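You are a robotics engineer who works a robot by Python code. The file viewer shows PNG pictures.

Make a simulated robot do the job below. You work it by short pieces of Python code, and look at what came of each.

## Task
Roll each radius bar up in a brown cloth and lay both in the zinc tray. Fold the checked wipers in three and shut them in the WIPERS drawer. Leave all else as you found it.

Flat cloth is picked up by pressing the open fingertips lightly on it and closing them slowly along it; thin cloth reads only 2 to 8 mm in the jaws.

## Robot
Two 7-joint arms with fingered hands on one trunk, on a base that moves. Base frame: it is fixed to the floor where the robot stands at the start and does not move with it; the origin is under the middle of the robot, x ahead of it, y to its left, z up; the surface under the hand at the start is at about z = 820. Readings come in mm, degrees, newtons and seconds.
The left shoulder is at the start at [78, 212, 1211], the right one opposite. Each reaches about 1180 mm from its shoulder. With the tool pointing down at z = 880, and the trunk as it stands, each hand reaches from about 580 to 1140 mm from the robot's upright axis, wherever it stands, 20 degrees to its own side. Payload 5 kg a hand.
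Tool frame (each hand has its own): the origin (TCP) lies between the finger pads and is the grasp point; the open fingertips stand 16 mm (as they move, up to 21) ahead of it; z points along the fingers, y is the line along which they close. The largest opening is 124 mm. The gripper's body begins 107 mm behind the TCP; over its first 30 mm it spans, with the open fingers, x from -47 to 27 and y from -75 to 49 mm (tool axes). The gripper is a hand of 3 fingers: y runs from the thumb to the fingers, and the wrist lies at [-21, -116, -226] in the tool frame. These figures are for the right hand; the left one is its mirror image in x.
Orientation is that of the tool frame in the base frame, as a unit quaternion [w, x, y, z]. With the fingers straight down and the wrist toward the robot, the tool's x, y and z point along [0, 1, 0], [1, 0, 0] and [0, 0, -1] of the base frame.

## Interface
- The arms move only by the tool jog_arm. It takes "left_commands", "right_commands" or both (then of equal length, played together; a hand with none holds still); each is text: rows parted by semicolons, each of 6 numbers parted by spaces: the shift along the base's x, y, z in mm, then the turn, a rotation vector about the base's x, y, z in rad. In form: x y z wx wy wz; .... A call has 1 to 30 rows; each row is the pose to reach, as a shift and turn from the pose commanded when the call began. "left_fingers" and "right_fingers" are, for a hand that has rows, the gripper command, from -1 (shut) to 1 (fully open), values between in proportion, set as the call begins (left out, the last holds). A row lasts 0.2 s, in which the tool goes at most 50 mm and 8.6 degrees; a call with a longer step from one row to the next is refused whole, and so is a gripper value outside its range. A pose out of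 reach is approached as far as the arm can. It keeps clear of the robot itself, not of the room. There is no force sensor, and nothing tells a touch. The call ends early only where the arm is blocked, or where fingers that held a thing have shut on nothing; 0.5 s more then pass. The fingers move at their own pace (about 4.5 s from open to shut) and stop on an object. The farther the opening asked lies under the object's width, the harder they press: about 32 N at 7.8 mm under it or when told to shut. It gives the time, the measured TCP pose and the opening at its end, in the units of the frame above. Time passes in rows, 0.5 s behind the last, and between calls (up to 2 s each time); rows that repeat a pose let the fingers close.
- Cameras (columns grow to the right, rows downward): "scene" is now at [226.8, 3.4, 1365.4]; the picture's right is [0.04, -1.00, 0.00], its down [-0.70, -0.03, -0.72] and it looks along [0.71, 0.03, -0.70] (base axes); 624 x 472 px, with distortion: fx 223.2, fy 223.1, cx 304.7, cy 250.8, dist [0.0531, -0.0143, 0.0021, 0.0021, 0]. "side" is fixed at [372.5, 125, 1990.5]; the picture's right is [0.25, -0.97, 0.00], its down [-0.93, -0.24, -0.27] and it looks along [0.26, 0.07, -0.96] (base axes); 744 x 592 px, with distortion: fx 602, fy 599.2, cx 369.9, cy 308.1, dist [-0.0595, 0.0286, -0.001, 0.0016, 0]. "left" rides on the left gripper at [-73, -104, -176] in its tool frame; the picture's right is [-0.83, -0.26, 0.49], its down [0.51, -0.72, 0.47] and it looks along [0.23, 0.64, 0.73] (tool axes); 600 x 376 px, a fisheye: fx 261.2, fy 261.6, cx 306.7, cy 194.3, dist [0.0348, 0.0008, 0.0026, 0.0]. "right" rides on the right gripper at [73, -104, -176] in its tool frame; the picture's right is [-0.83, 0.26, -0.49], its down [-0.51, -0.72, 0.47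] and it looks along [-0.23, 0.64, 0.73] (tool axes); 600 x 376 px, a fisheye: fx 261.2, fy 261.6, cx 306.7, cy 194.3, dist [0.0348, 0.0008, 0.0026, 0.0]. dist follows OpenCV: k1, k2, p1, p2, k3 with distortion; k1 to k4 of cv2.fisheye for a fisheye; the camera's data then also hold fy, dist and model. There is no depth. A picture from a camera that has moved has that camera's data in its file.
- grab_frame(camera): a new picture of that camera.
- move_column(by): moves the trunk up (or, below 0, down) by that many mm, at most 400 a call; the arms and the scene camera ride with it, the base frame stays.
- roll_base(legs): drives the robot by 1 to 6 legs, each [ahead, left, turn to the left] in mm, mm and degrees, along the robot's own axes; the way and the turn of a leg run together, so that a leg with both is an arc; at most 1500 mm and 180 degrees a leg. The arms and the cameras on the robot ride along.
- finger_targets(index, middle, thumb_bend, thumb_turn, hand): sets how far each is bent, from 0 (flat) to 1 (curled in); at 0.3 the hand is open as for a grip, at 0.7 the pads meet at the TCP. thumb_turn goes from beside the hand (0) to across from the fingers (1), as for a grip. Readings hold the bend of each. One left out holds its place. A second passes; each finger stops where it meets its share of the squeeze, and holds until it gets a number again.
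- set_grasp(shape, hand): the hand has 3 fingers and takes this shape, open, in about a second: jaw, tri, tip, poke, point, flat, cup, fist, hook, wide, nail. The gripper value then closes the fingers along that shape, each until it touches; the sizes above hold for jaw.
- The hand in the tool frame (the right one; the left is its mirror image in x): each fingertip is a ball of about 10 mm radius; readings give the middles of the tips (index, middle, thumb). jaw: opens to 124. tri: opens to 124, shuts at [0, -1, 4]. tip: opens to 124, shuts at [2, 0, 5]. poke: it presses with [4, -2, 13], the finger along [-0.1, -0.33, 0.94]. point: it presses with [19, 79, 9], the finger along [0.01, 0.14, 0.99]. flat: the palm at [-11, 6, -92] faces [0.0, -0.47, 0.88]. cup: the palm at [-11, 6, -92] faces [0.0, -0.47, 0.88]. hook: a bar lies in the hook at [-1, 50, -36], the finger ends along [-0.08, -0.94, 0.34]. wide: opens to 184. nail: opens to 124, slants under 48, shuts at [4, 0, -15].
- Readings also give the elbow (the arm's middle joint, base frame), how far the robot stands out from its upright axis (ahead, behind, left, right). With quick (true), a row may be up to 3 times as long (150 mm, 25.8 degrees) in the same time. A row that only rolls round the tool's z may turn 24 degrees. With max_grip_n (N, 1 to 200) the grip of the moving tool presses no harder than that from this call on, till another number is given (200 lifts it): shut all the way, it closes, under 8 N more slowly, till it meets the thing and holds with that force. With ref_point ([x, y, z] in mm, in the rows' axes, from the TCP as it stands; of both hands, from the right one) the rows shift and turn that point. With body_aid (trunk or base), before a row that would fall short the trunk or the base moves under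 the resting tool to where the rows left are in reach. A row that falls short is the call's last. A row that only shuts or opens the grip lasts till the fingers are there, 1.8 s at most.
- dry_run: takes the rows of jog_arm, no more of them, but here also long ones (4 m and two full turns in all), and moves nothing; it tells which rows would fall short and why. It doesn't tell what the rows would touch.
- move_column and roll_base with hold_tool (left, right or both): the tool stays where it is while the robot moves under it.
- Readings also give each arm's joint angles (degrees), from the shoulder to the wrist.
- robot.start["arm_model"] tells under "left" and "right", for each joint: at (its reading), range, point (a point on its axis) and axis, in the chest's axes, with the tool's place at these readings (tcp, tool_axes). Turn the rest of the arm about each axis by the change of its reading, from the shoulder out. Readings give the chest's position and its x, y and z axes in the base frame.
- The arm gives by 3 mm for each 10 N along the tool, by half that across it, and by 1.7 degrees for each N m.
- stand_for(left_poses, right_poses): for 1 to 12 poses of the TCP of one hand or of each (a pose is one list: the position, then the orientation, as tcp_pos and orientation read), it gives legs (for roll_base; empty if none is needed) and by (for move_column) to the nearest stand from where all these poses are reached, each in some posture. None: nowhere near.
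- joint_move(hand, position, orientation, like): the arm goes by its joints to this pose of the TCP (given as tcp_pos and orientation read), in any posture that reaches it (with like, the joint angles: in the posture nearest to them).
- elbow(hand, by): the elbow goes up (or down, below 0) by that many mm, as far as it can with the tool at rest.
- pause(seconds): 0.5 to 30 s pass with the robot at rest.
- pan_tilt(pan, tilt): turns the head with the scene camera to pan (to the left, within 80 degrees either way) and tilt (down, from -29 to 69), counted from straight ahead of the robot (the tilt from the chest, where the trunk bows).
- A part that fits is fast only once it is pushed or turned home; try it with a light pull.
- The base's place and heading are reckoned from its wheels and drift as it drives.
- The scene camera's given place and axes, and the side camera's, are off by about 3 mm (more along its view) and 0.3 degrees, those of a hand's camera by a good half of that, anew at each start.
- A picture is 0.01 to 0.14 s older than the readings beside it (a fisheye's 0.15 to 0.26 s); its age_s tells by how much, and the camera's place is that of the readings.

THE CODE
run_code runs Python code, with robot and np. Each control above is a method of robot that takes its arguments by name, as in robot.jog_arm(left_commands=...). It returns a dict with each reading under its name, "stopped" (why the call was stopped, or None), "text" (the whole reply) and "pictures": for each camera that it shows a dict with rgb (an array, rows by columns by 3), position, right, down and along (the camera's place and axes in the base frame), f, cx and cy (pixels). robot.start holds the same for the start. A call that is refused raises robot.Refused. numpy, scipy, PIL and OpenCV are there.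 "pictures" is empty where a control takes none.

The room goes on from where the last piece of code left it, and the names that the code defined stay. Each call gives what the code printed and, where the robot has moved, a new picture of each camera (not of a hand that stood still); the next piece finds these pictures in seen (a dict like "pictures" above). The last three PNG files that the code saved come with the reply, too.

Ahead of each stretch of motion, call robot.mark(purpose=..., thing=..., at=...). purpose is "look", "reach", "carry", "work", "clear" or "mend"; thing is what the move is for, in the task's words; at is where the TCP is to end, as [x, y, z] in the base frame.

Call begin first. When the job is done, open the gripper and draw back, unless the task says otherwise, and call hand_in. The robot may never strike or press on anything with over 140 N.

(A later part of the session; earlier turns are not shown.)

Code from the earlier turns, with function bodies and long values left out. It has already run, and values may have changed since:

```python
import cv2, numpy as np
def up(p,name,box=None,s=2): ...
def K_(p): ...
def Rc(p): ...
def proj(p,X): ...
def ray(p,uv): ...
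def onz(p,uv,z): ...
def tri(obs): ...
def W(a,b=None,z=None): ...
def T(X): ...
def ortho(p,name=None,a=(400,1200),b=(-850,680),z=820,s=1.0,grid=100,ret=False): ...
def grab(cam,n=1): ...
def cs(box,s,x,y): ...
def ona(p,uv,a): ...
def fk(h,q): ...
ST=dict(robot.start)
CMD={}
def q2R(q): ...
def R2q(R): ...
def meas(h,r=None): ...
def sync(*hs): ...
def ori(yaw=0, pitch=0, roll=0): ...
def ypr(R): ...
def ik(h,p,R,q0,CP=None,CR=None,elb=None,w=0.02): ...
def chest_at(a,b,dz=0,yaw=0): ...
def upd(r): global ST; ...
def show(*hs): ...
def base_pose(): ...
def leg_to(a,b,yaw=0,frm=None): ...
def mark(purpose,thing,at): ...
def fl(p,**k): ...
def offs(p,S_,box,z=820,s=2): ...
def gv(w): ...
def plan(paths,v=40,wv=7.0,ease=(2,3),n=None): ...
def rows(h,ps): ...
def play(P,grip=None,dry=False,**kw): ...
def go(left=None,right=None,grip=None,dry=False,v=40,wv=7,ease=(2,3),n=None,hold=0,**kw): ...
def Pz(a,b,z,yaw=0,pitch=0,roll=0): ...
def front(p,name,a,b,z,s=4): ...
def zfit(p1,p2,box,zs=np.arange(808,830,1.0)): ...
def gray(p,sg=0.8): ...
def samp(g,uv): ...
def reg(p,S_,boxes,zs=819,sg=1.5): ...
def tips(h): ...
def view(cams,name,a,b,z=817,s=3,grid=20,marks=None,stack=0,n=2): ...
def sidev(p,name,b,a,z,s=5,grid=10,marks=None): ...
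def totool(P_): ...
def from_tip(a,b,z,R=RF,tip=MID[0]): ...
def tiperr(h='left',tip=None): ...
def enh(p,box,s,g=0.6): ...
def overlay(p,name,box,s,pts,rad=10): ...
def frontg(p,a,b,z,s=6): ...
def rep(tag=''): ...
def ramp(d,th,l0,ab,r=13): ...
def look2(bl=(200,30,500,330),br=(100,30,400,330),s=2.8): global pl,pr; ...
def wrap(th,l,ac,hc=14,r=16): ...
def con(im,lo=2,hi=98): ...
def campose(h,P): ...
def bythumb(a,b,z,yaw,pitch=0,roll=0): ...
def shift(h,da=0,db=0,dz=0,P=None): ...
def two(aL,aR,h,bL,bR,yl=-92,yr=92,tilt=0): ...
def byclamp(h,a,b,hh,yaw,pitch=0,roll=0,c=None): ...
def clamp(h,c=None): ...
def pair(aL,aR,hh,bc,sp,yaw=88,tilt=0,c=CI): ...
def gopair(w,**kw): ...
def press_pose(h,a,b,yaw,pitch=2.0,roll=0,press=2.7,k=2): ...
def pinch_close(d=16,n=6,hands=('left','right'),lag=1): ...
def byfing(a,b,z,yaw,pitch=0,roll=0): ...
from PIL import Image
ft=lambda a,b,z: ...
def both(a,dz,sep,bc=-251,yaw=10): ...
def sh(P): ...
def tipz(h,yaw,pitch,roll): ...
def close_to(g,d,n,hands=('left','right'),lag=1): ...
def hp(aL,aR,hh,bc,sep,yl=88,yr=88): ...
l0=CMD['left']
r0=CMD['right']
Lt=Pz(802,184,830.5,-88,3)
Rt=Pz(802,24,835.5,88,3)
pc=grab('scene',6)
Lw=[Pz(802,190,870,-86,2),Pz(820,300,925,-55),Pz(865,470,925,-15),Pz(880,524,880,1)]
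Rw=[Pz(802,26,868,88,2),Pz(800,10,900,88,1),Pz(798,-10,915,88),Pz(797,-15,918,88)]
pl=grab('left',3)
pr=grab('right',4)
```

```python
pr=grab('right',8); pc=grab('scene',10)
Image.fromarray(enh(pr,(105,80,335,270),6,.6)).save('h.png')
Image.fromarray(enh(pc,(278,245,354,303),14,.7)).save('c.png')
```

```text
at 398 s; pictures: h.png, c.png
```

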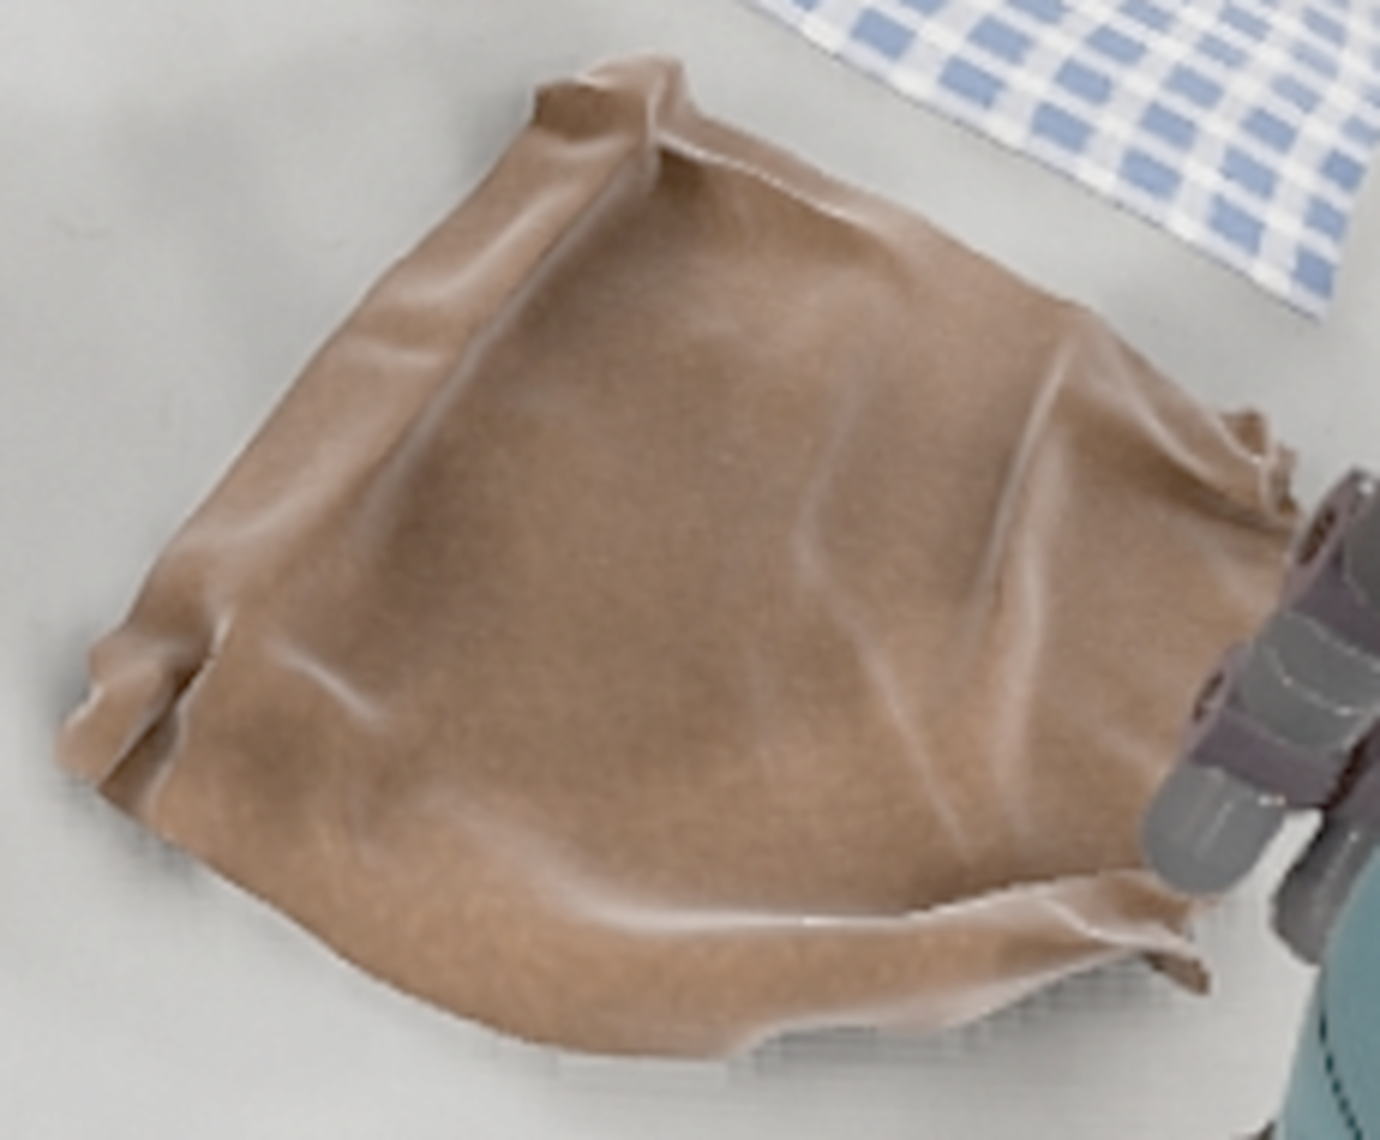

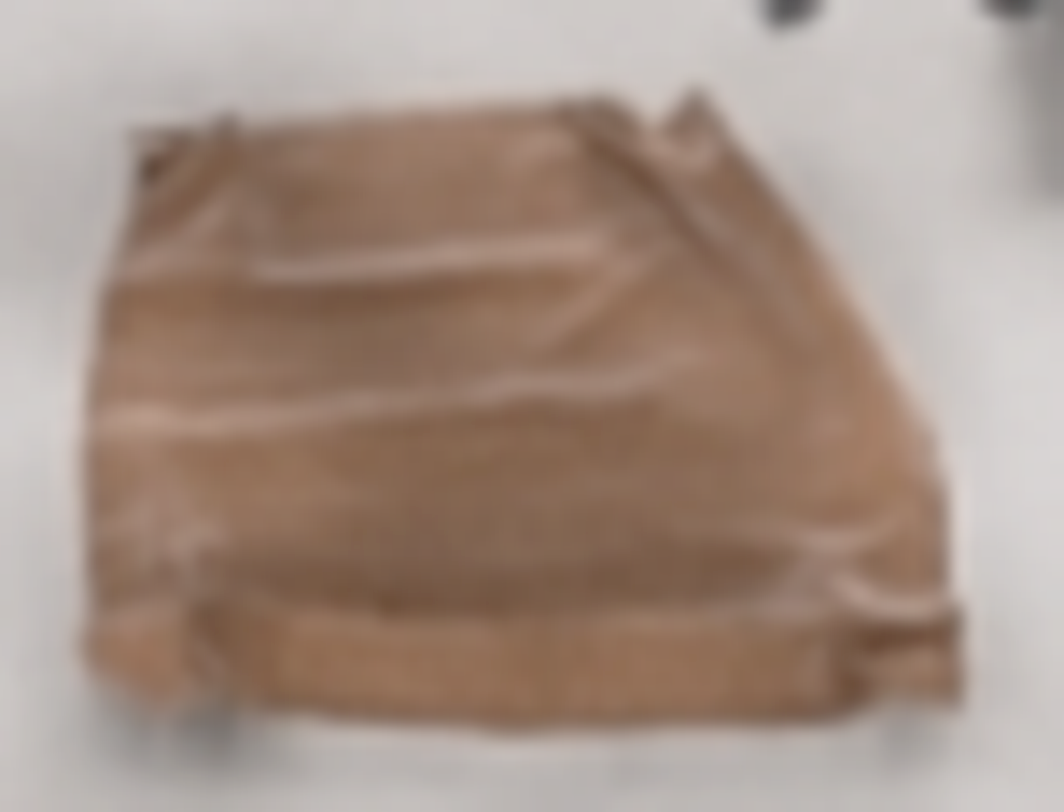

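```python
r=go(left=[Pz(881.5,523,831.8,2)],v=16,ease=(1,2))
print(T(tips('left')))
r=play({'left':[CMD['left']]*3},{'left':8})
show('left'); print(T(tips('left')))
mark('carry','second radius bar',W(666,92,834))
r=go(left=[Pz(881,523,850,2),Pz(868,505,885,2)],v=14,ease=(2,0))
show('left'); print(T(tips('left')))
```

```text
[[909.2 516.7 826.3]
 [909.  540.4 826.5]
 [854.4 522.7 827.6]]
left T [881.6 523.8 831.2] ypr [ 2.   0.  -0.3] err [ 0.1  0.8 -0.6] w 20.2 bend [0.64, 0.64, 0.64, 1.0] q [ 70.  41. -59.  59.  53. -46.  20.] elb [ 333.  602. 1136.]
[[900.6 516.8 827. ]
 [901.1 540.3 826.6]
 [861.9 523.  828.1]]
left T [868.4 505.9 884. ] ypr [ 2.1 -0.   0. ] err [ 0.4  0.9 -1. ] w 19.8 bend [0.64, 0.64, 0.64, 1.0] q [ 71.  44. -59.  68.  51. -52.  26.] elb [ 323.  626. 1154.]
[[887.8 499.5 879.3]
 [887.8 522.5 879.5]
 [848.7 505.1 880.9]]
at 402 s; pictures: scene, left, side
```

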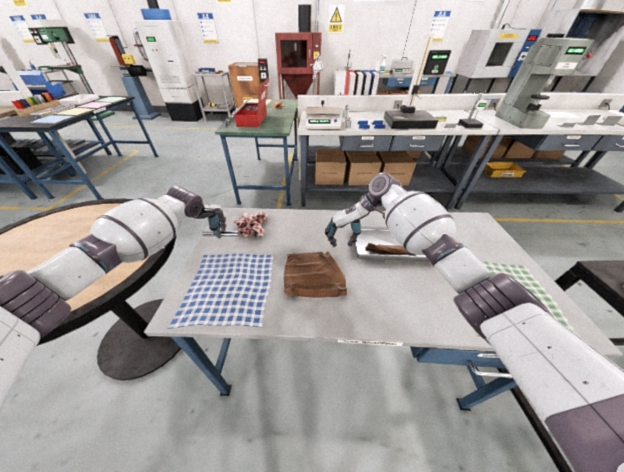

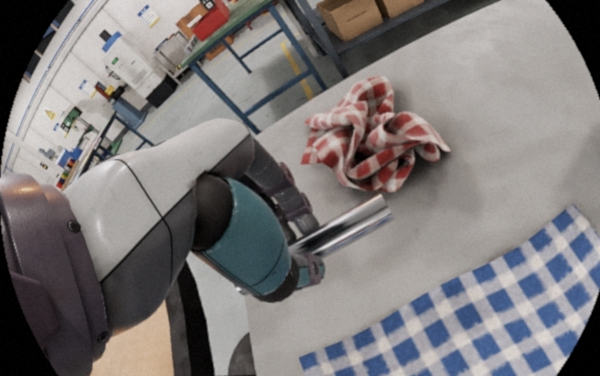

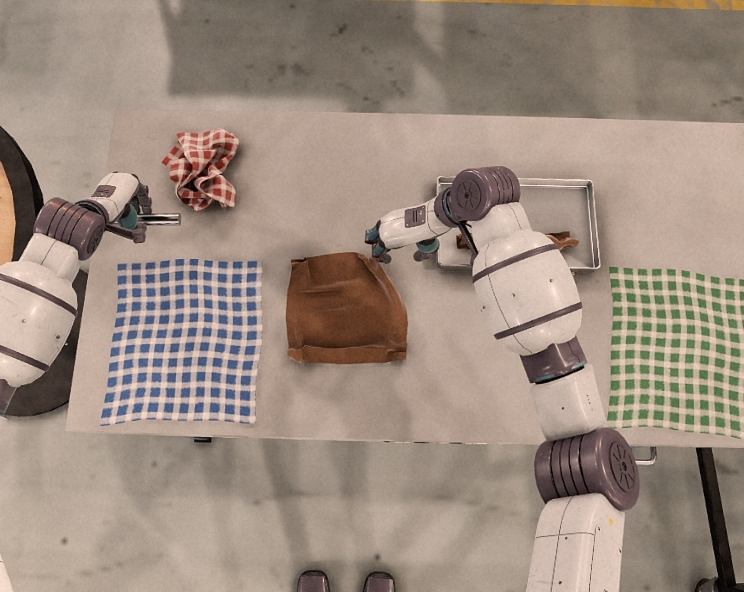

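```python
Lw=[Pz(790,360,897,1),Pz(685,140,885,0),Pz(667,92,858,0),Pz(666,91,833.5,0)]
Rw=[Pz(750,-55,918,92),Pz(660,-105,912,98),Pz(622,-112,905,101),Pz(616,-112,903,101)]
go(left=Lw,right=Rw,dry=True)
r=go(left=Lw,right=Rw,grip={'right':36},v=34,ease=(2,6))
show(); print(T(tips('left')))
pl=grab('left',3); pr=grab('right',4)
view([pl,pr],'v.png',(560,760),(-60,260),z=824,s=2.6,stack=1,n=5)
```

```text
DRY 15 every row is in reach
left fingertips at the last pose, as now bent (base frame): [[649.0, 236.0, 828.0], [645.0, 259.0, 829.0], [610.0, 235.0, 830.0]]
right fingertips at the last pose, as now bent (base frame): [[605.0, 54.0, 898.0], [628.0, 64.0, 898.0], [638.0, 2.0, 899.0]]
left T [667.2  91.9 833.1] ypr [-0.1 -0.   0. ] err [ 1.2  0.9 -0.4] w 19.5 bend [0.64, 0.64, 0.64, 1.0] q [ 62.  27. -70. 101.  18. -79.  67.] elb [ 340.  502. 1047.]
right T [ 616.5 -111.6  902.5] ypr [100.7  -0.1  -0.1] err [ 0.5  0.4 -0.5] w 35.8 bend [0.59, 0.58, 0.58, 1.0] q [ 54.  42. -38.  92.  89. -87. -68.] elb [ 264. -414. 1069.]
[[686.4  84.7 828.4]
 [687.2 107.6 828.6]
 [647.5  91.8 830. ]]
at 406 s; pictures: scene, right, left, side, v.png
```

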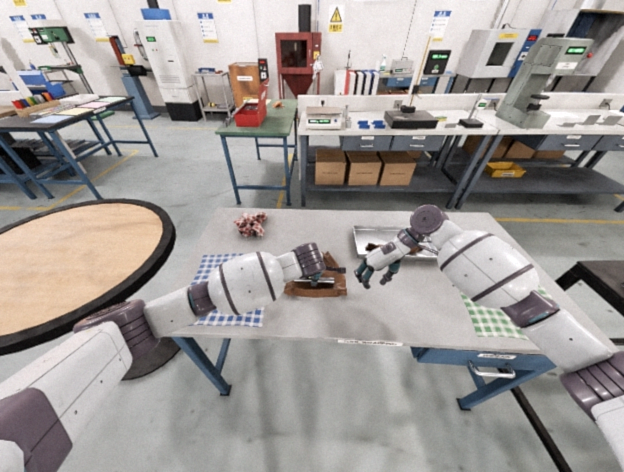

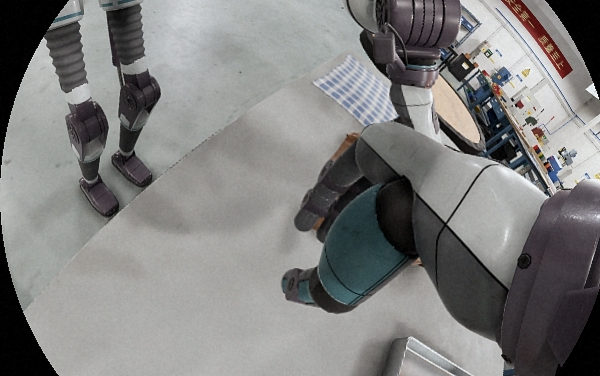

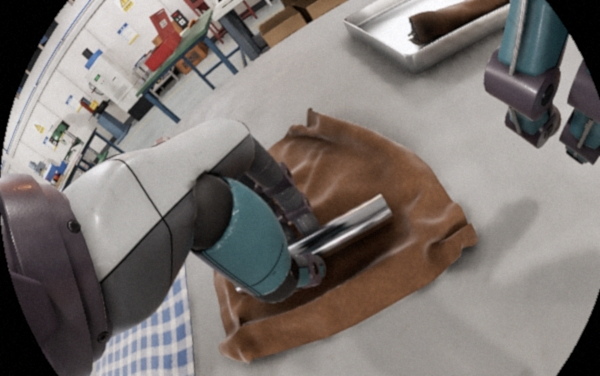

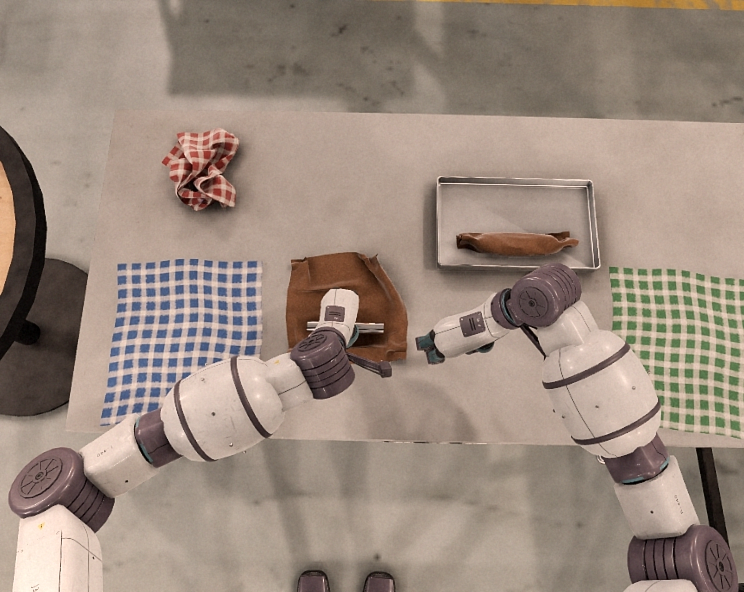

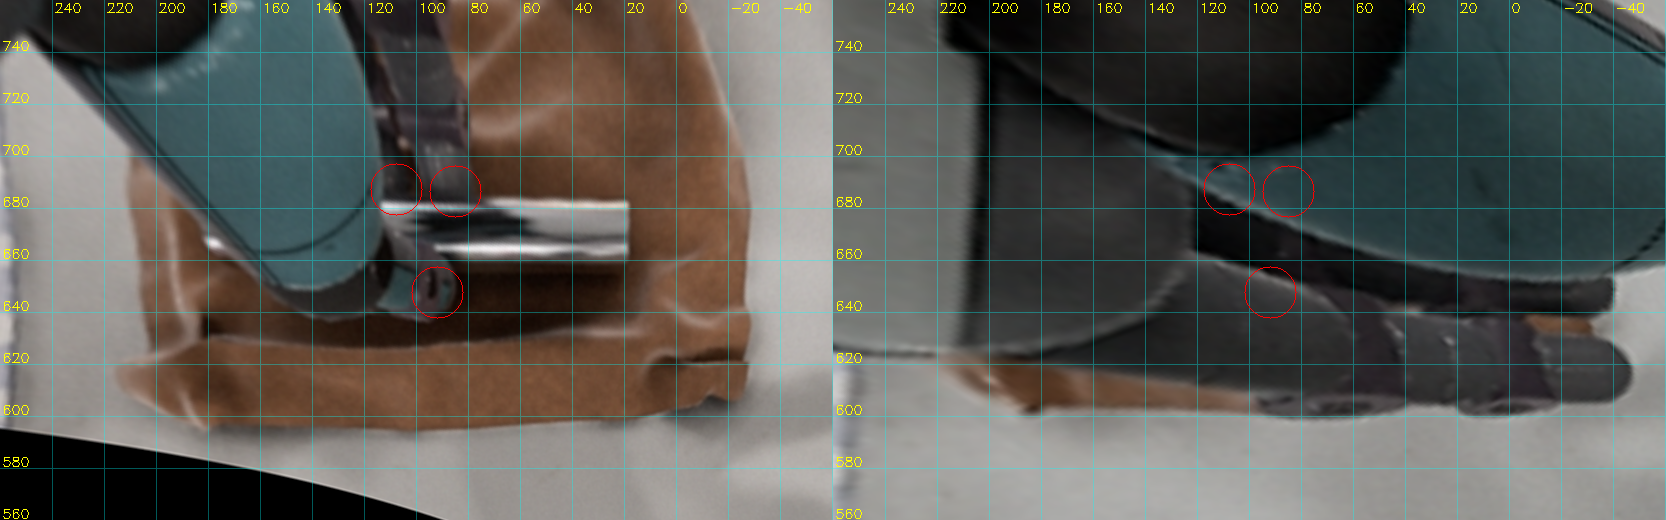

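```python
mark('clear','second radius bar',W(610,175,870))
r=go(left=[Pz(666,91,832.5,0)],n=1)
l0=CMD['left']; r0=CMD['right']
Lw=[Pz(666,92,862,-2),Pz(645,135,885,-40),Pz(615,172,880,-80),Pz(608,172,868,-92,1)]
Rw=[Pz(616,-110,903,101),Pz(614,-75,898,98),Pz(612,-15,885,94),Pz(612,6,873,92,1)]
go(left=Lw,right=Rw,dry=True)
P_=plan({'left':Lw,'right':Rw},v=30,wv=8,ease=(2,3))
r=play({'left':[l0]*3+P_['left'],'right':[r0]*3+P_['right']},{'left':38,'right':38})
show(); print(ST['left_fingertips'],ST['right_fingertips'])
pl=grab('left',4); pr=grab('right',4)
view([pl,pr],'v.png',(560,720),(-60,260),z=822,s=2.8,stack=0)
look2((200,100,480,330),(120,100,400,330),3.1)
```

```text
DRY 17 every row is in reach
left fingertips at the last pose, as now bent (base frame): [[550.0, 285.0, 863.0], [574.0, 289.0, 864.0], [551.0, 324.0, 864.0]]
right fingertips at the last pose, as now bent (base frame): [[581.0, 168.0, 868.0], [604.0, 175.0, 868.0], [603.0, 116.0, 868.0]]
left T [609.  172.3 867.6] ypr [-92.1   1.2   0.1] err [ 1.   0.3 -0.4] w 36.8 bend [0.58, 0.58, 0.59, 1.0] q [ 73.  43. -76.  96.  95. -57. -51.] elb [ 333.  613. 1150.]
right T [612.5   5.6 872.7] ypr [91.9  1.   0.2] err [ 0.5 -0.4 -0.3] w 37.8 bend [0.58, 0.58, 0.58, 1.0] q [ 52.  34. -42.  95.  79. -79. -54.] elb [ 277. -361. 1030.]
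[[-7.4, 29.2, 4.8], [15.2, 29.5, 4.1], [0.2, -28.6, 4.4]] [[9.2, 27.8, 4.9], [-15.9, 29.0, 4.6], [0.5, -30.7, 4.8]]
at 412 s; pictures: scene, right, left, side, v.png, h.png
```

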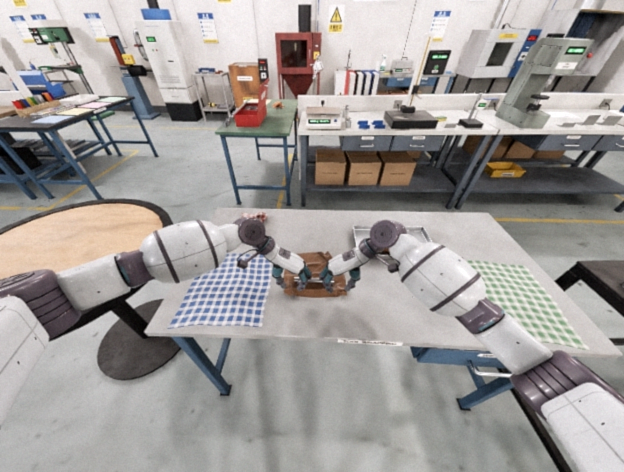

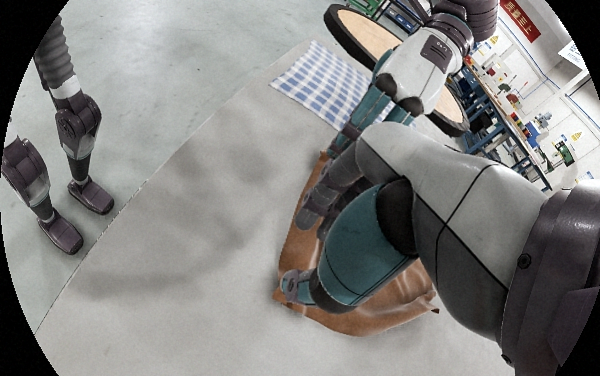

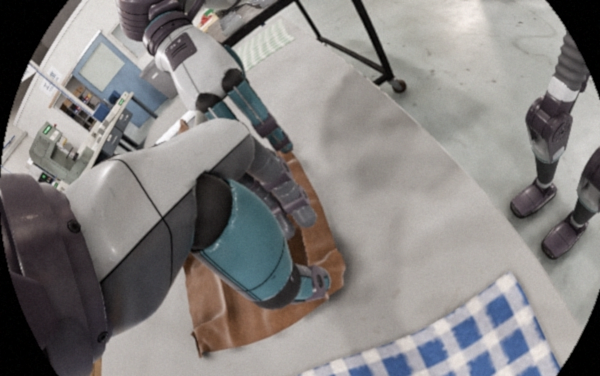

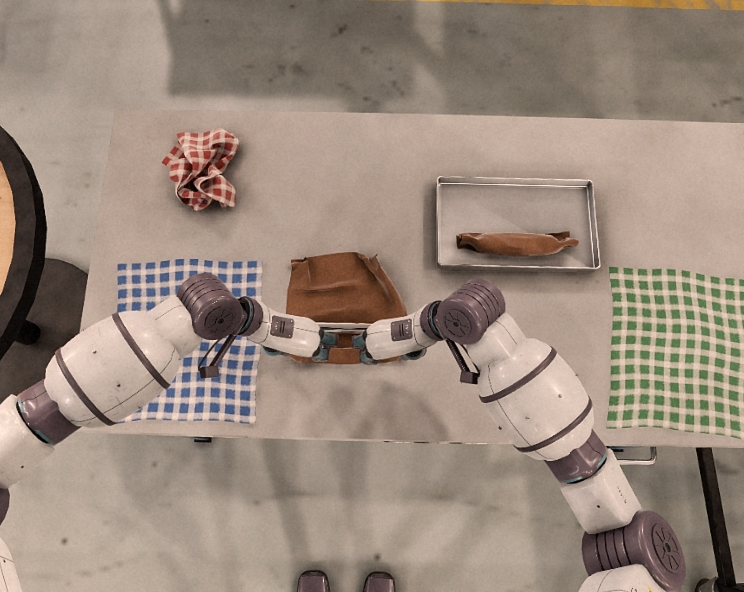

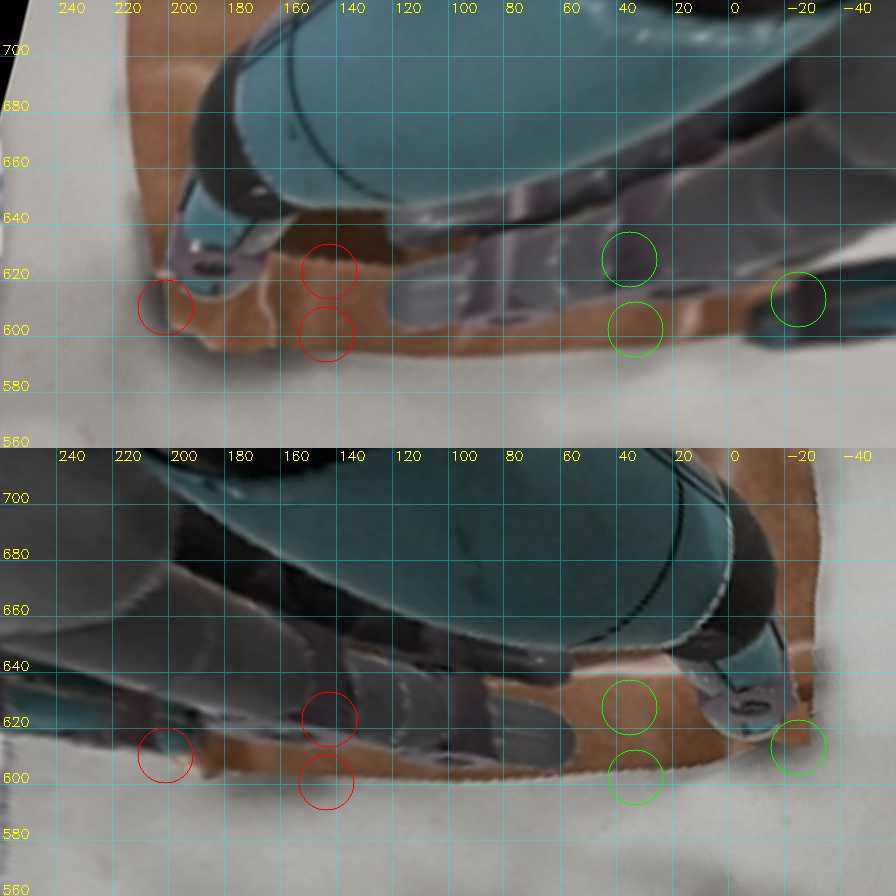

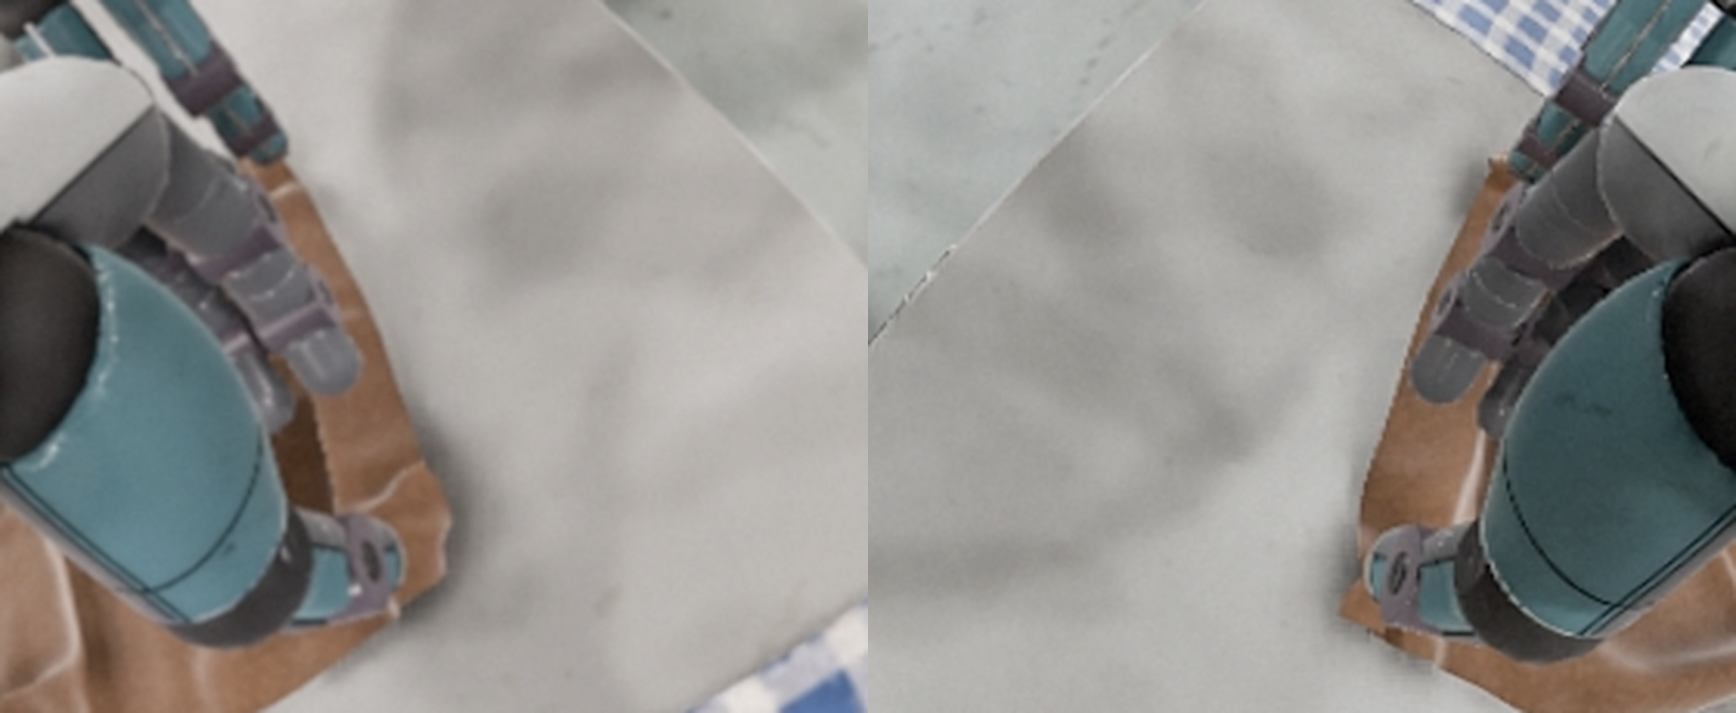

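```python
print(tipz('left',-92,0.3,-1),tipz('right',96,0,0))
PL=press_pose('left',607,198.5,-92,0.3,-1.2,press=4.2); PR=press_pose('right',621,-24,96,0,0,press=4.7)
mark('reach','second brown cloth, near corners',PL[0])
r=go(left=[PL],right=[PR],v=14,ease=(1,2))
show(); print(T(tips('left')),T(tips('right')))
look2((250,130,430,330),(170,130,350,330),4.5); Image.open('h.png').save('h0.png')
```

```text
[-4.5 -4.2 -4.5] [-4.9 -4.6 -4.8]
left T [605.1 170.8 830.9] ypr [-92.    0.1  -0.9] err [0.2 1.1 2.6] w 37.1 bend [0.58, 0.58, 0.59, 1.0] q [ 71.  41. -76.  93.  94. -57. -52.] elb [ 333.  600. 1134.]
right T [617.7   7.3 835.7] ypr [96.  -0.1 -0.1] err [-0.2  0.3  2.4] w 38.1 bend [0.58, 0.58, 0.58, 1.0] q [ 52.  32. -44.  90.  79. -79. -60.] elb [ 281. -346. 1024.]
[[596.6 141.8 826.3]
 [619.2 140.7 826.6]
 [606.2 199.3 826.4]] [[607.2  34.5 830.9]
 [631.5  36.7 829.8]
 [621.2 -22.7 832.3]]
at 414 s; pictures: scene, right, left, side, h.png, h0.png
```

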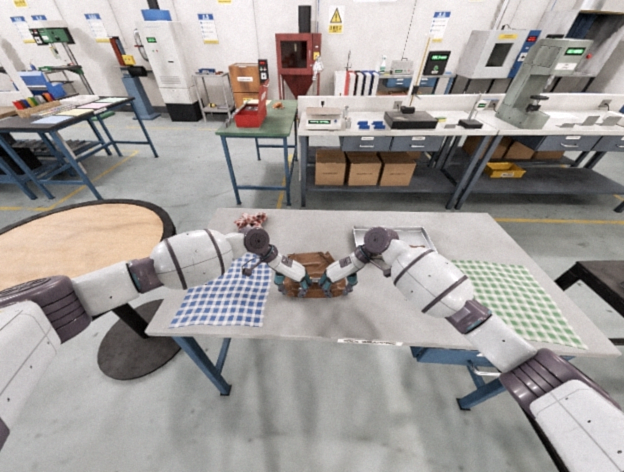

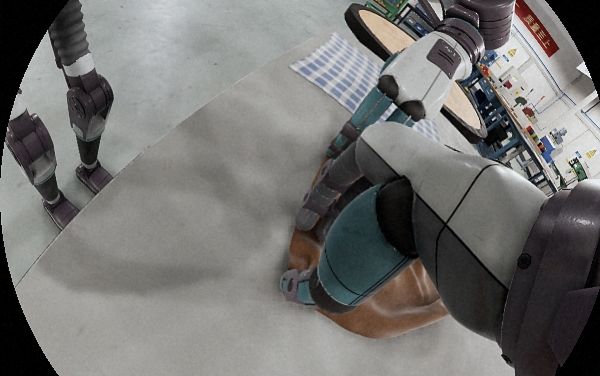

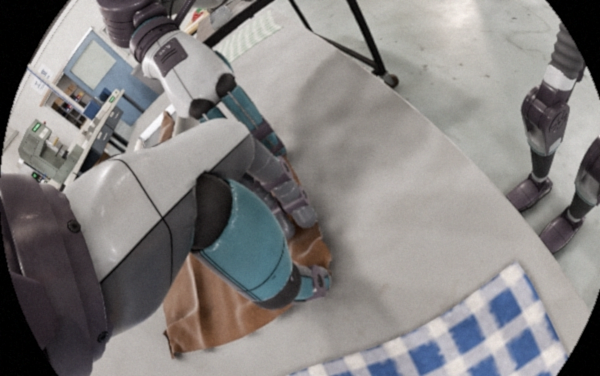

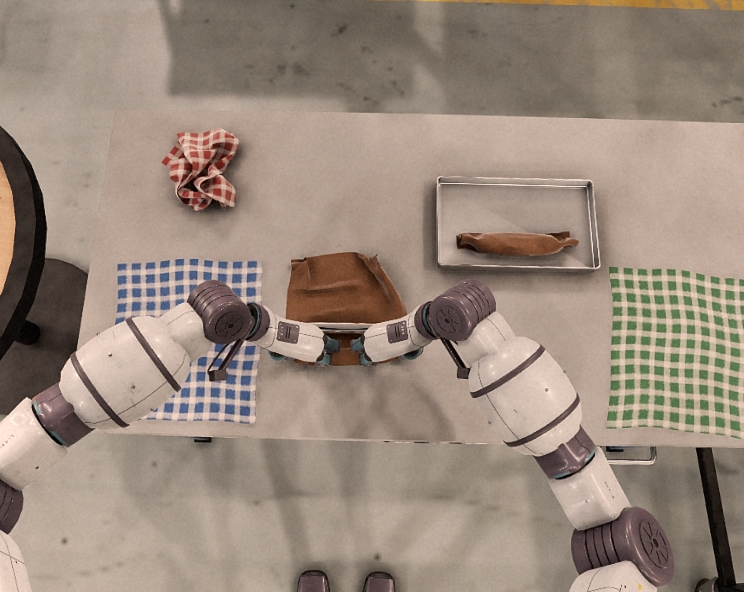

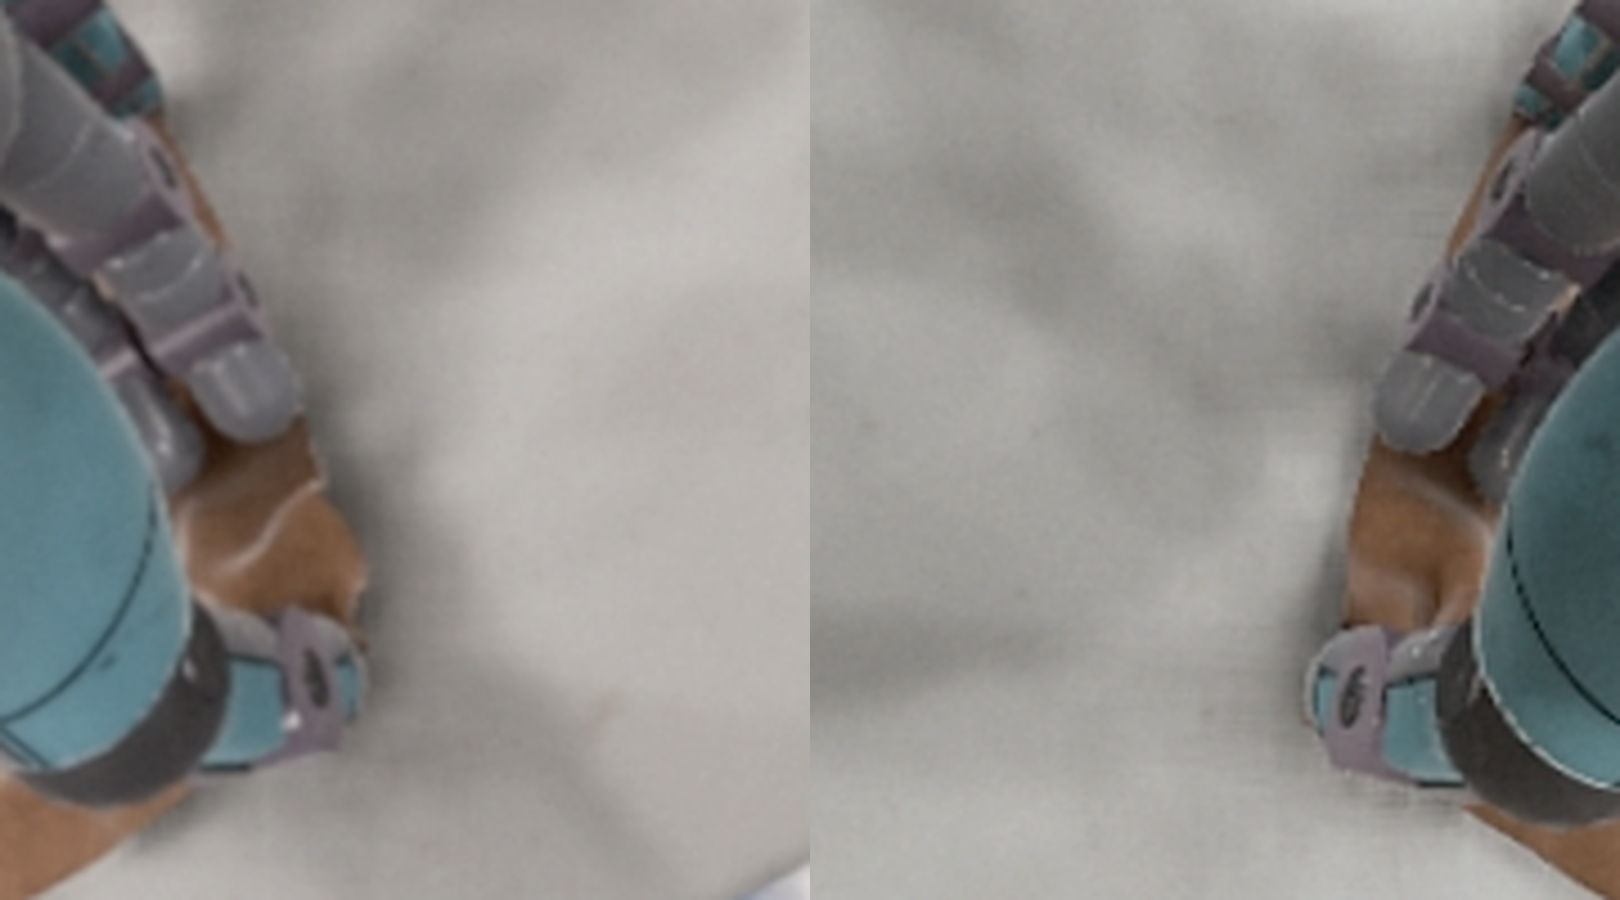

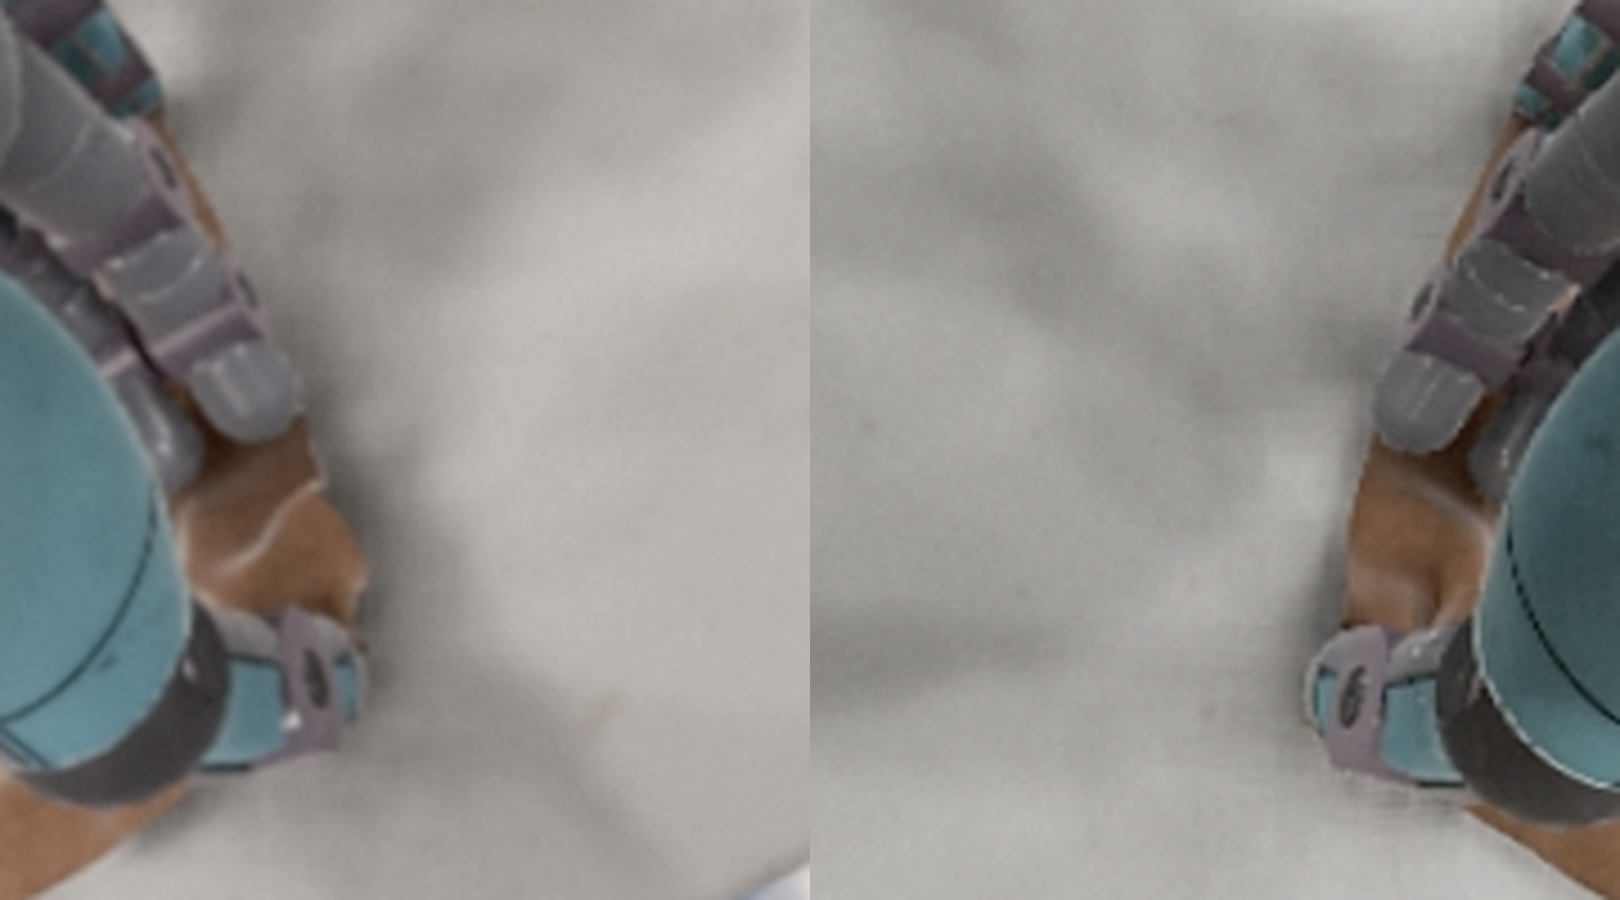

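```python
mark('work','roll second radius bar up in brown cloth',W(690,165,835))
r=pinch_close(15,6)
show(); print(T(tips('left')),T(tips('right')))
r=go(left=[shift('left',8,0,26)],right=[shift('right',3,0,26)],v=10,ease=(1,1))
print(T(tips('left')),T(tips('right')))
look2((250,130,430,330),(170,130,350,330),4.5)
up(grab('scene',6),'c.png',(270,240,365,315),9)
```

```text
left T [604.8 155.6 829.4] ypr [-92.1   0.5  -1.1] err [0.4 1.  1.1] w 0.0 bend [0.66, 0.74, 0.7, 1.0] q [ 71.  40. -77.  93.  93. -56. -51.] elb [ 340.  593. 1133.]
right T [616.7  22.1 834.2] ypr [96.  -0.2  0. ] err [0.4 0.2 0.9] w 0.0 bend [0.66, 0.74, 0.71, 1.0] q [ 52.  31. -44.  91.  78. -79. -59.] elb [ 285. -338. 1021.]
[[595.9 138.1 824.8]
 [621.2 160.5 827.6]
 [604.2 153.3 828. ]] [[605.4  39.4 831.3]
 [631.2  16.7 833.2]
 [614.   28.8 835. ]]
[[604.3 137.9 849.2]
 [629.5 160.4 852.2]
 [612.8 152.8 854.4]] [[608.4  40.2 854.4]
 [634.8  17.6 859.4]
 [617.   28.6 859.5]]
at 420 s; pictures: scene, right, left, side, h.png, c.png
```

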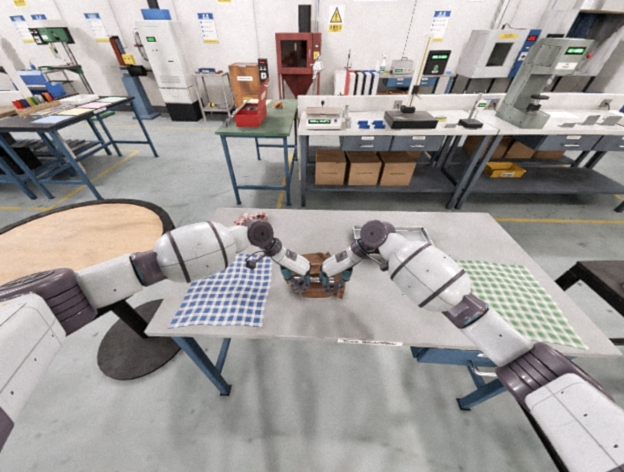

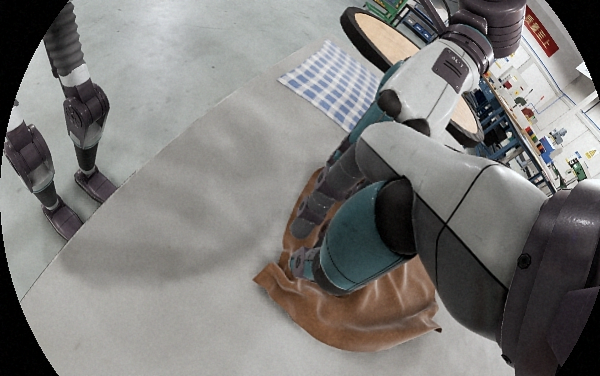

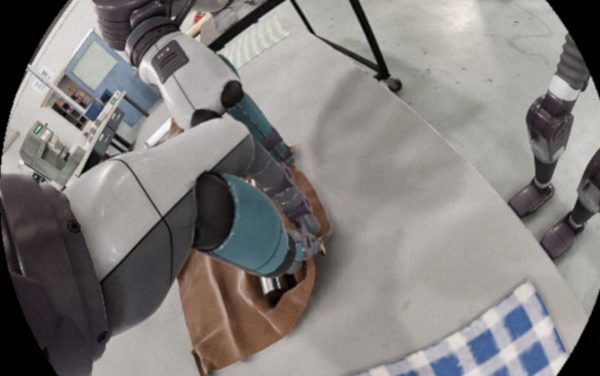

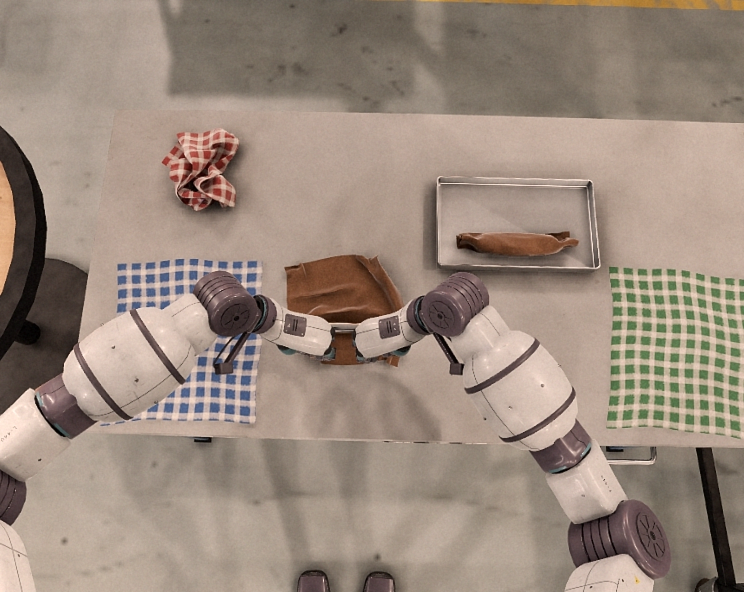

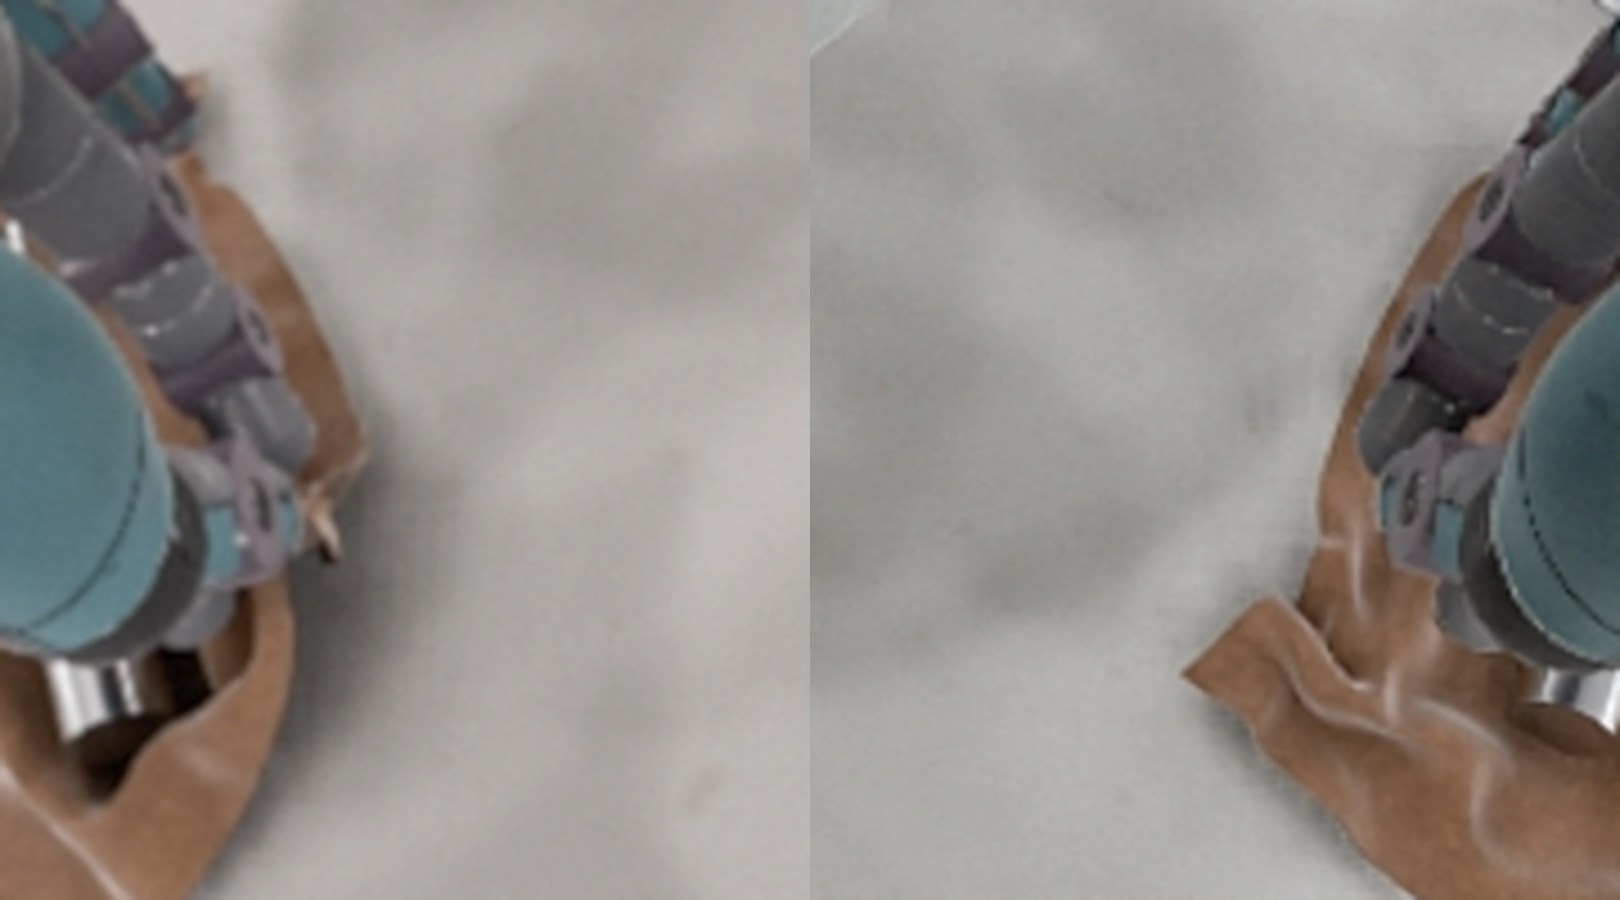

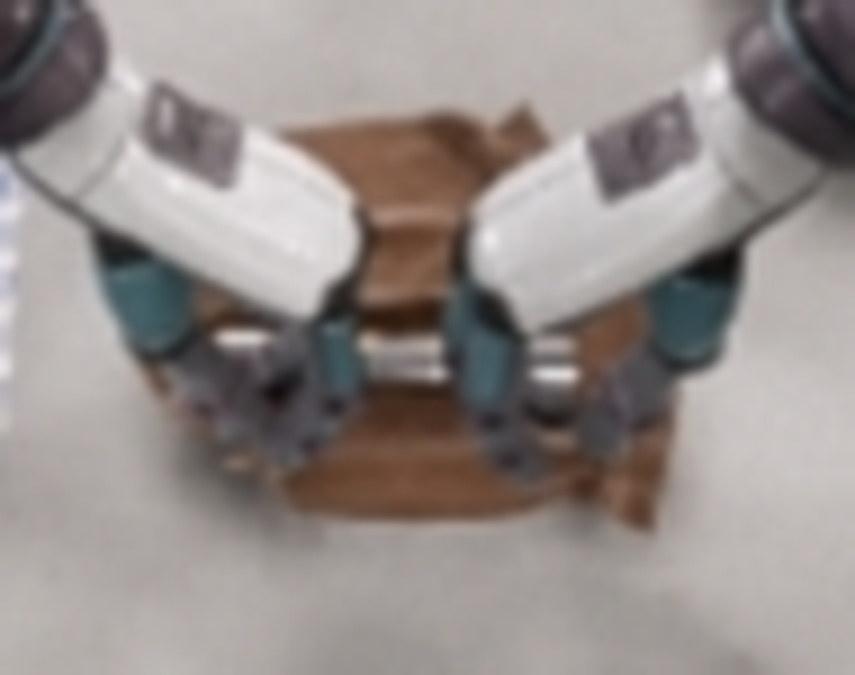

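```python
view(['side',pr],'v.png',(570,690),(-60,120),z=824,s=4.5,stack=1,n=6,grid=10)
Image.fromarray(enh(pr,(235,200,355,345),7,.6)).save('h.png')
```

```text
at 423 s; pictures: v.png, h.png
```

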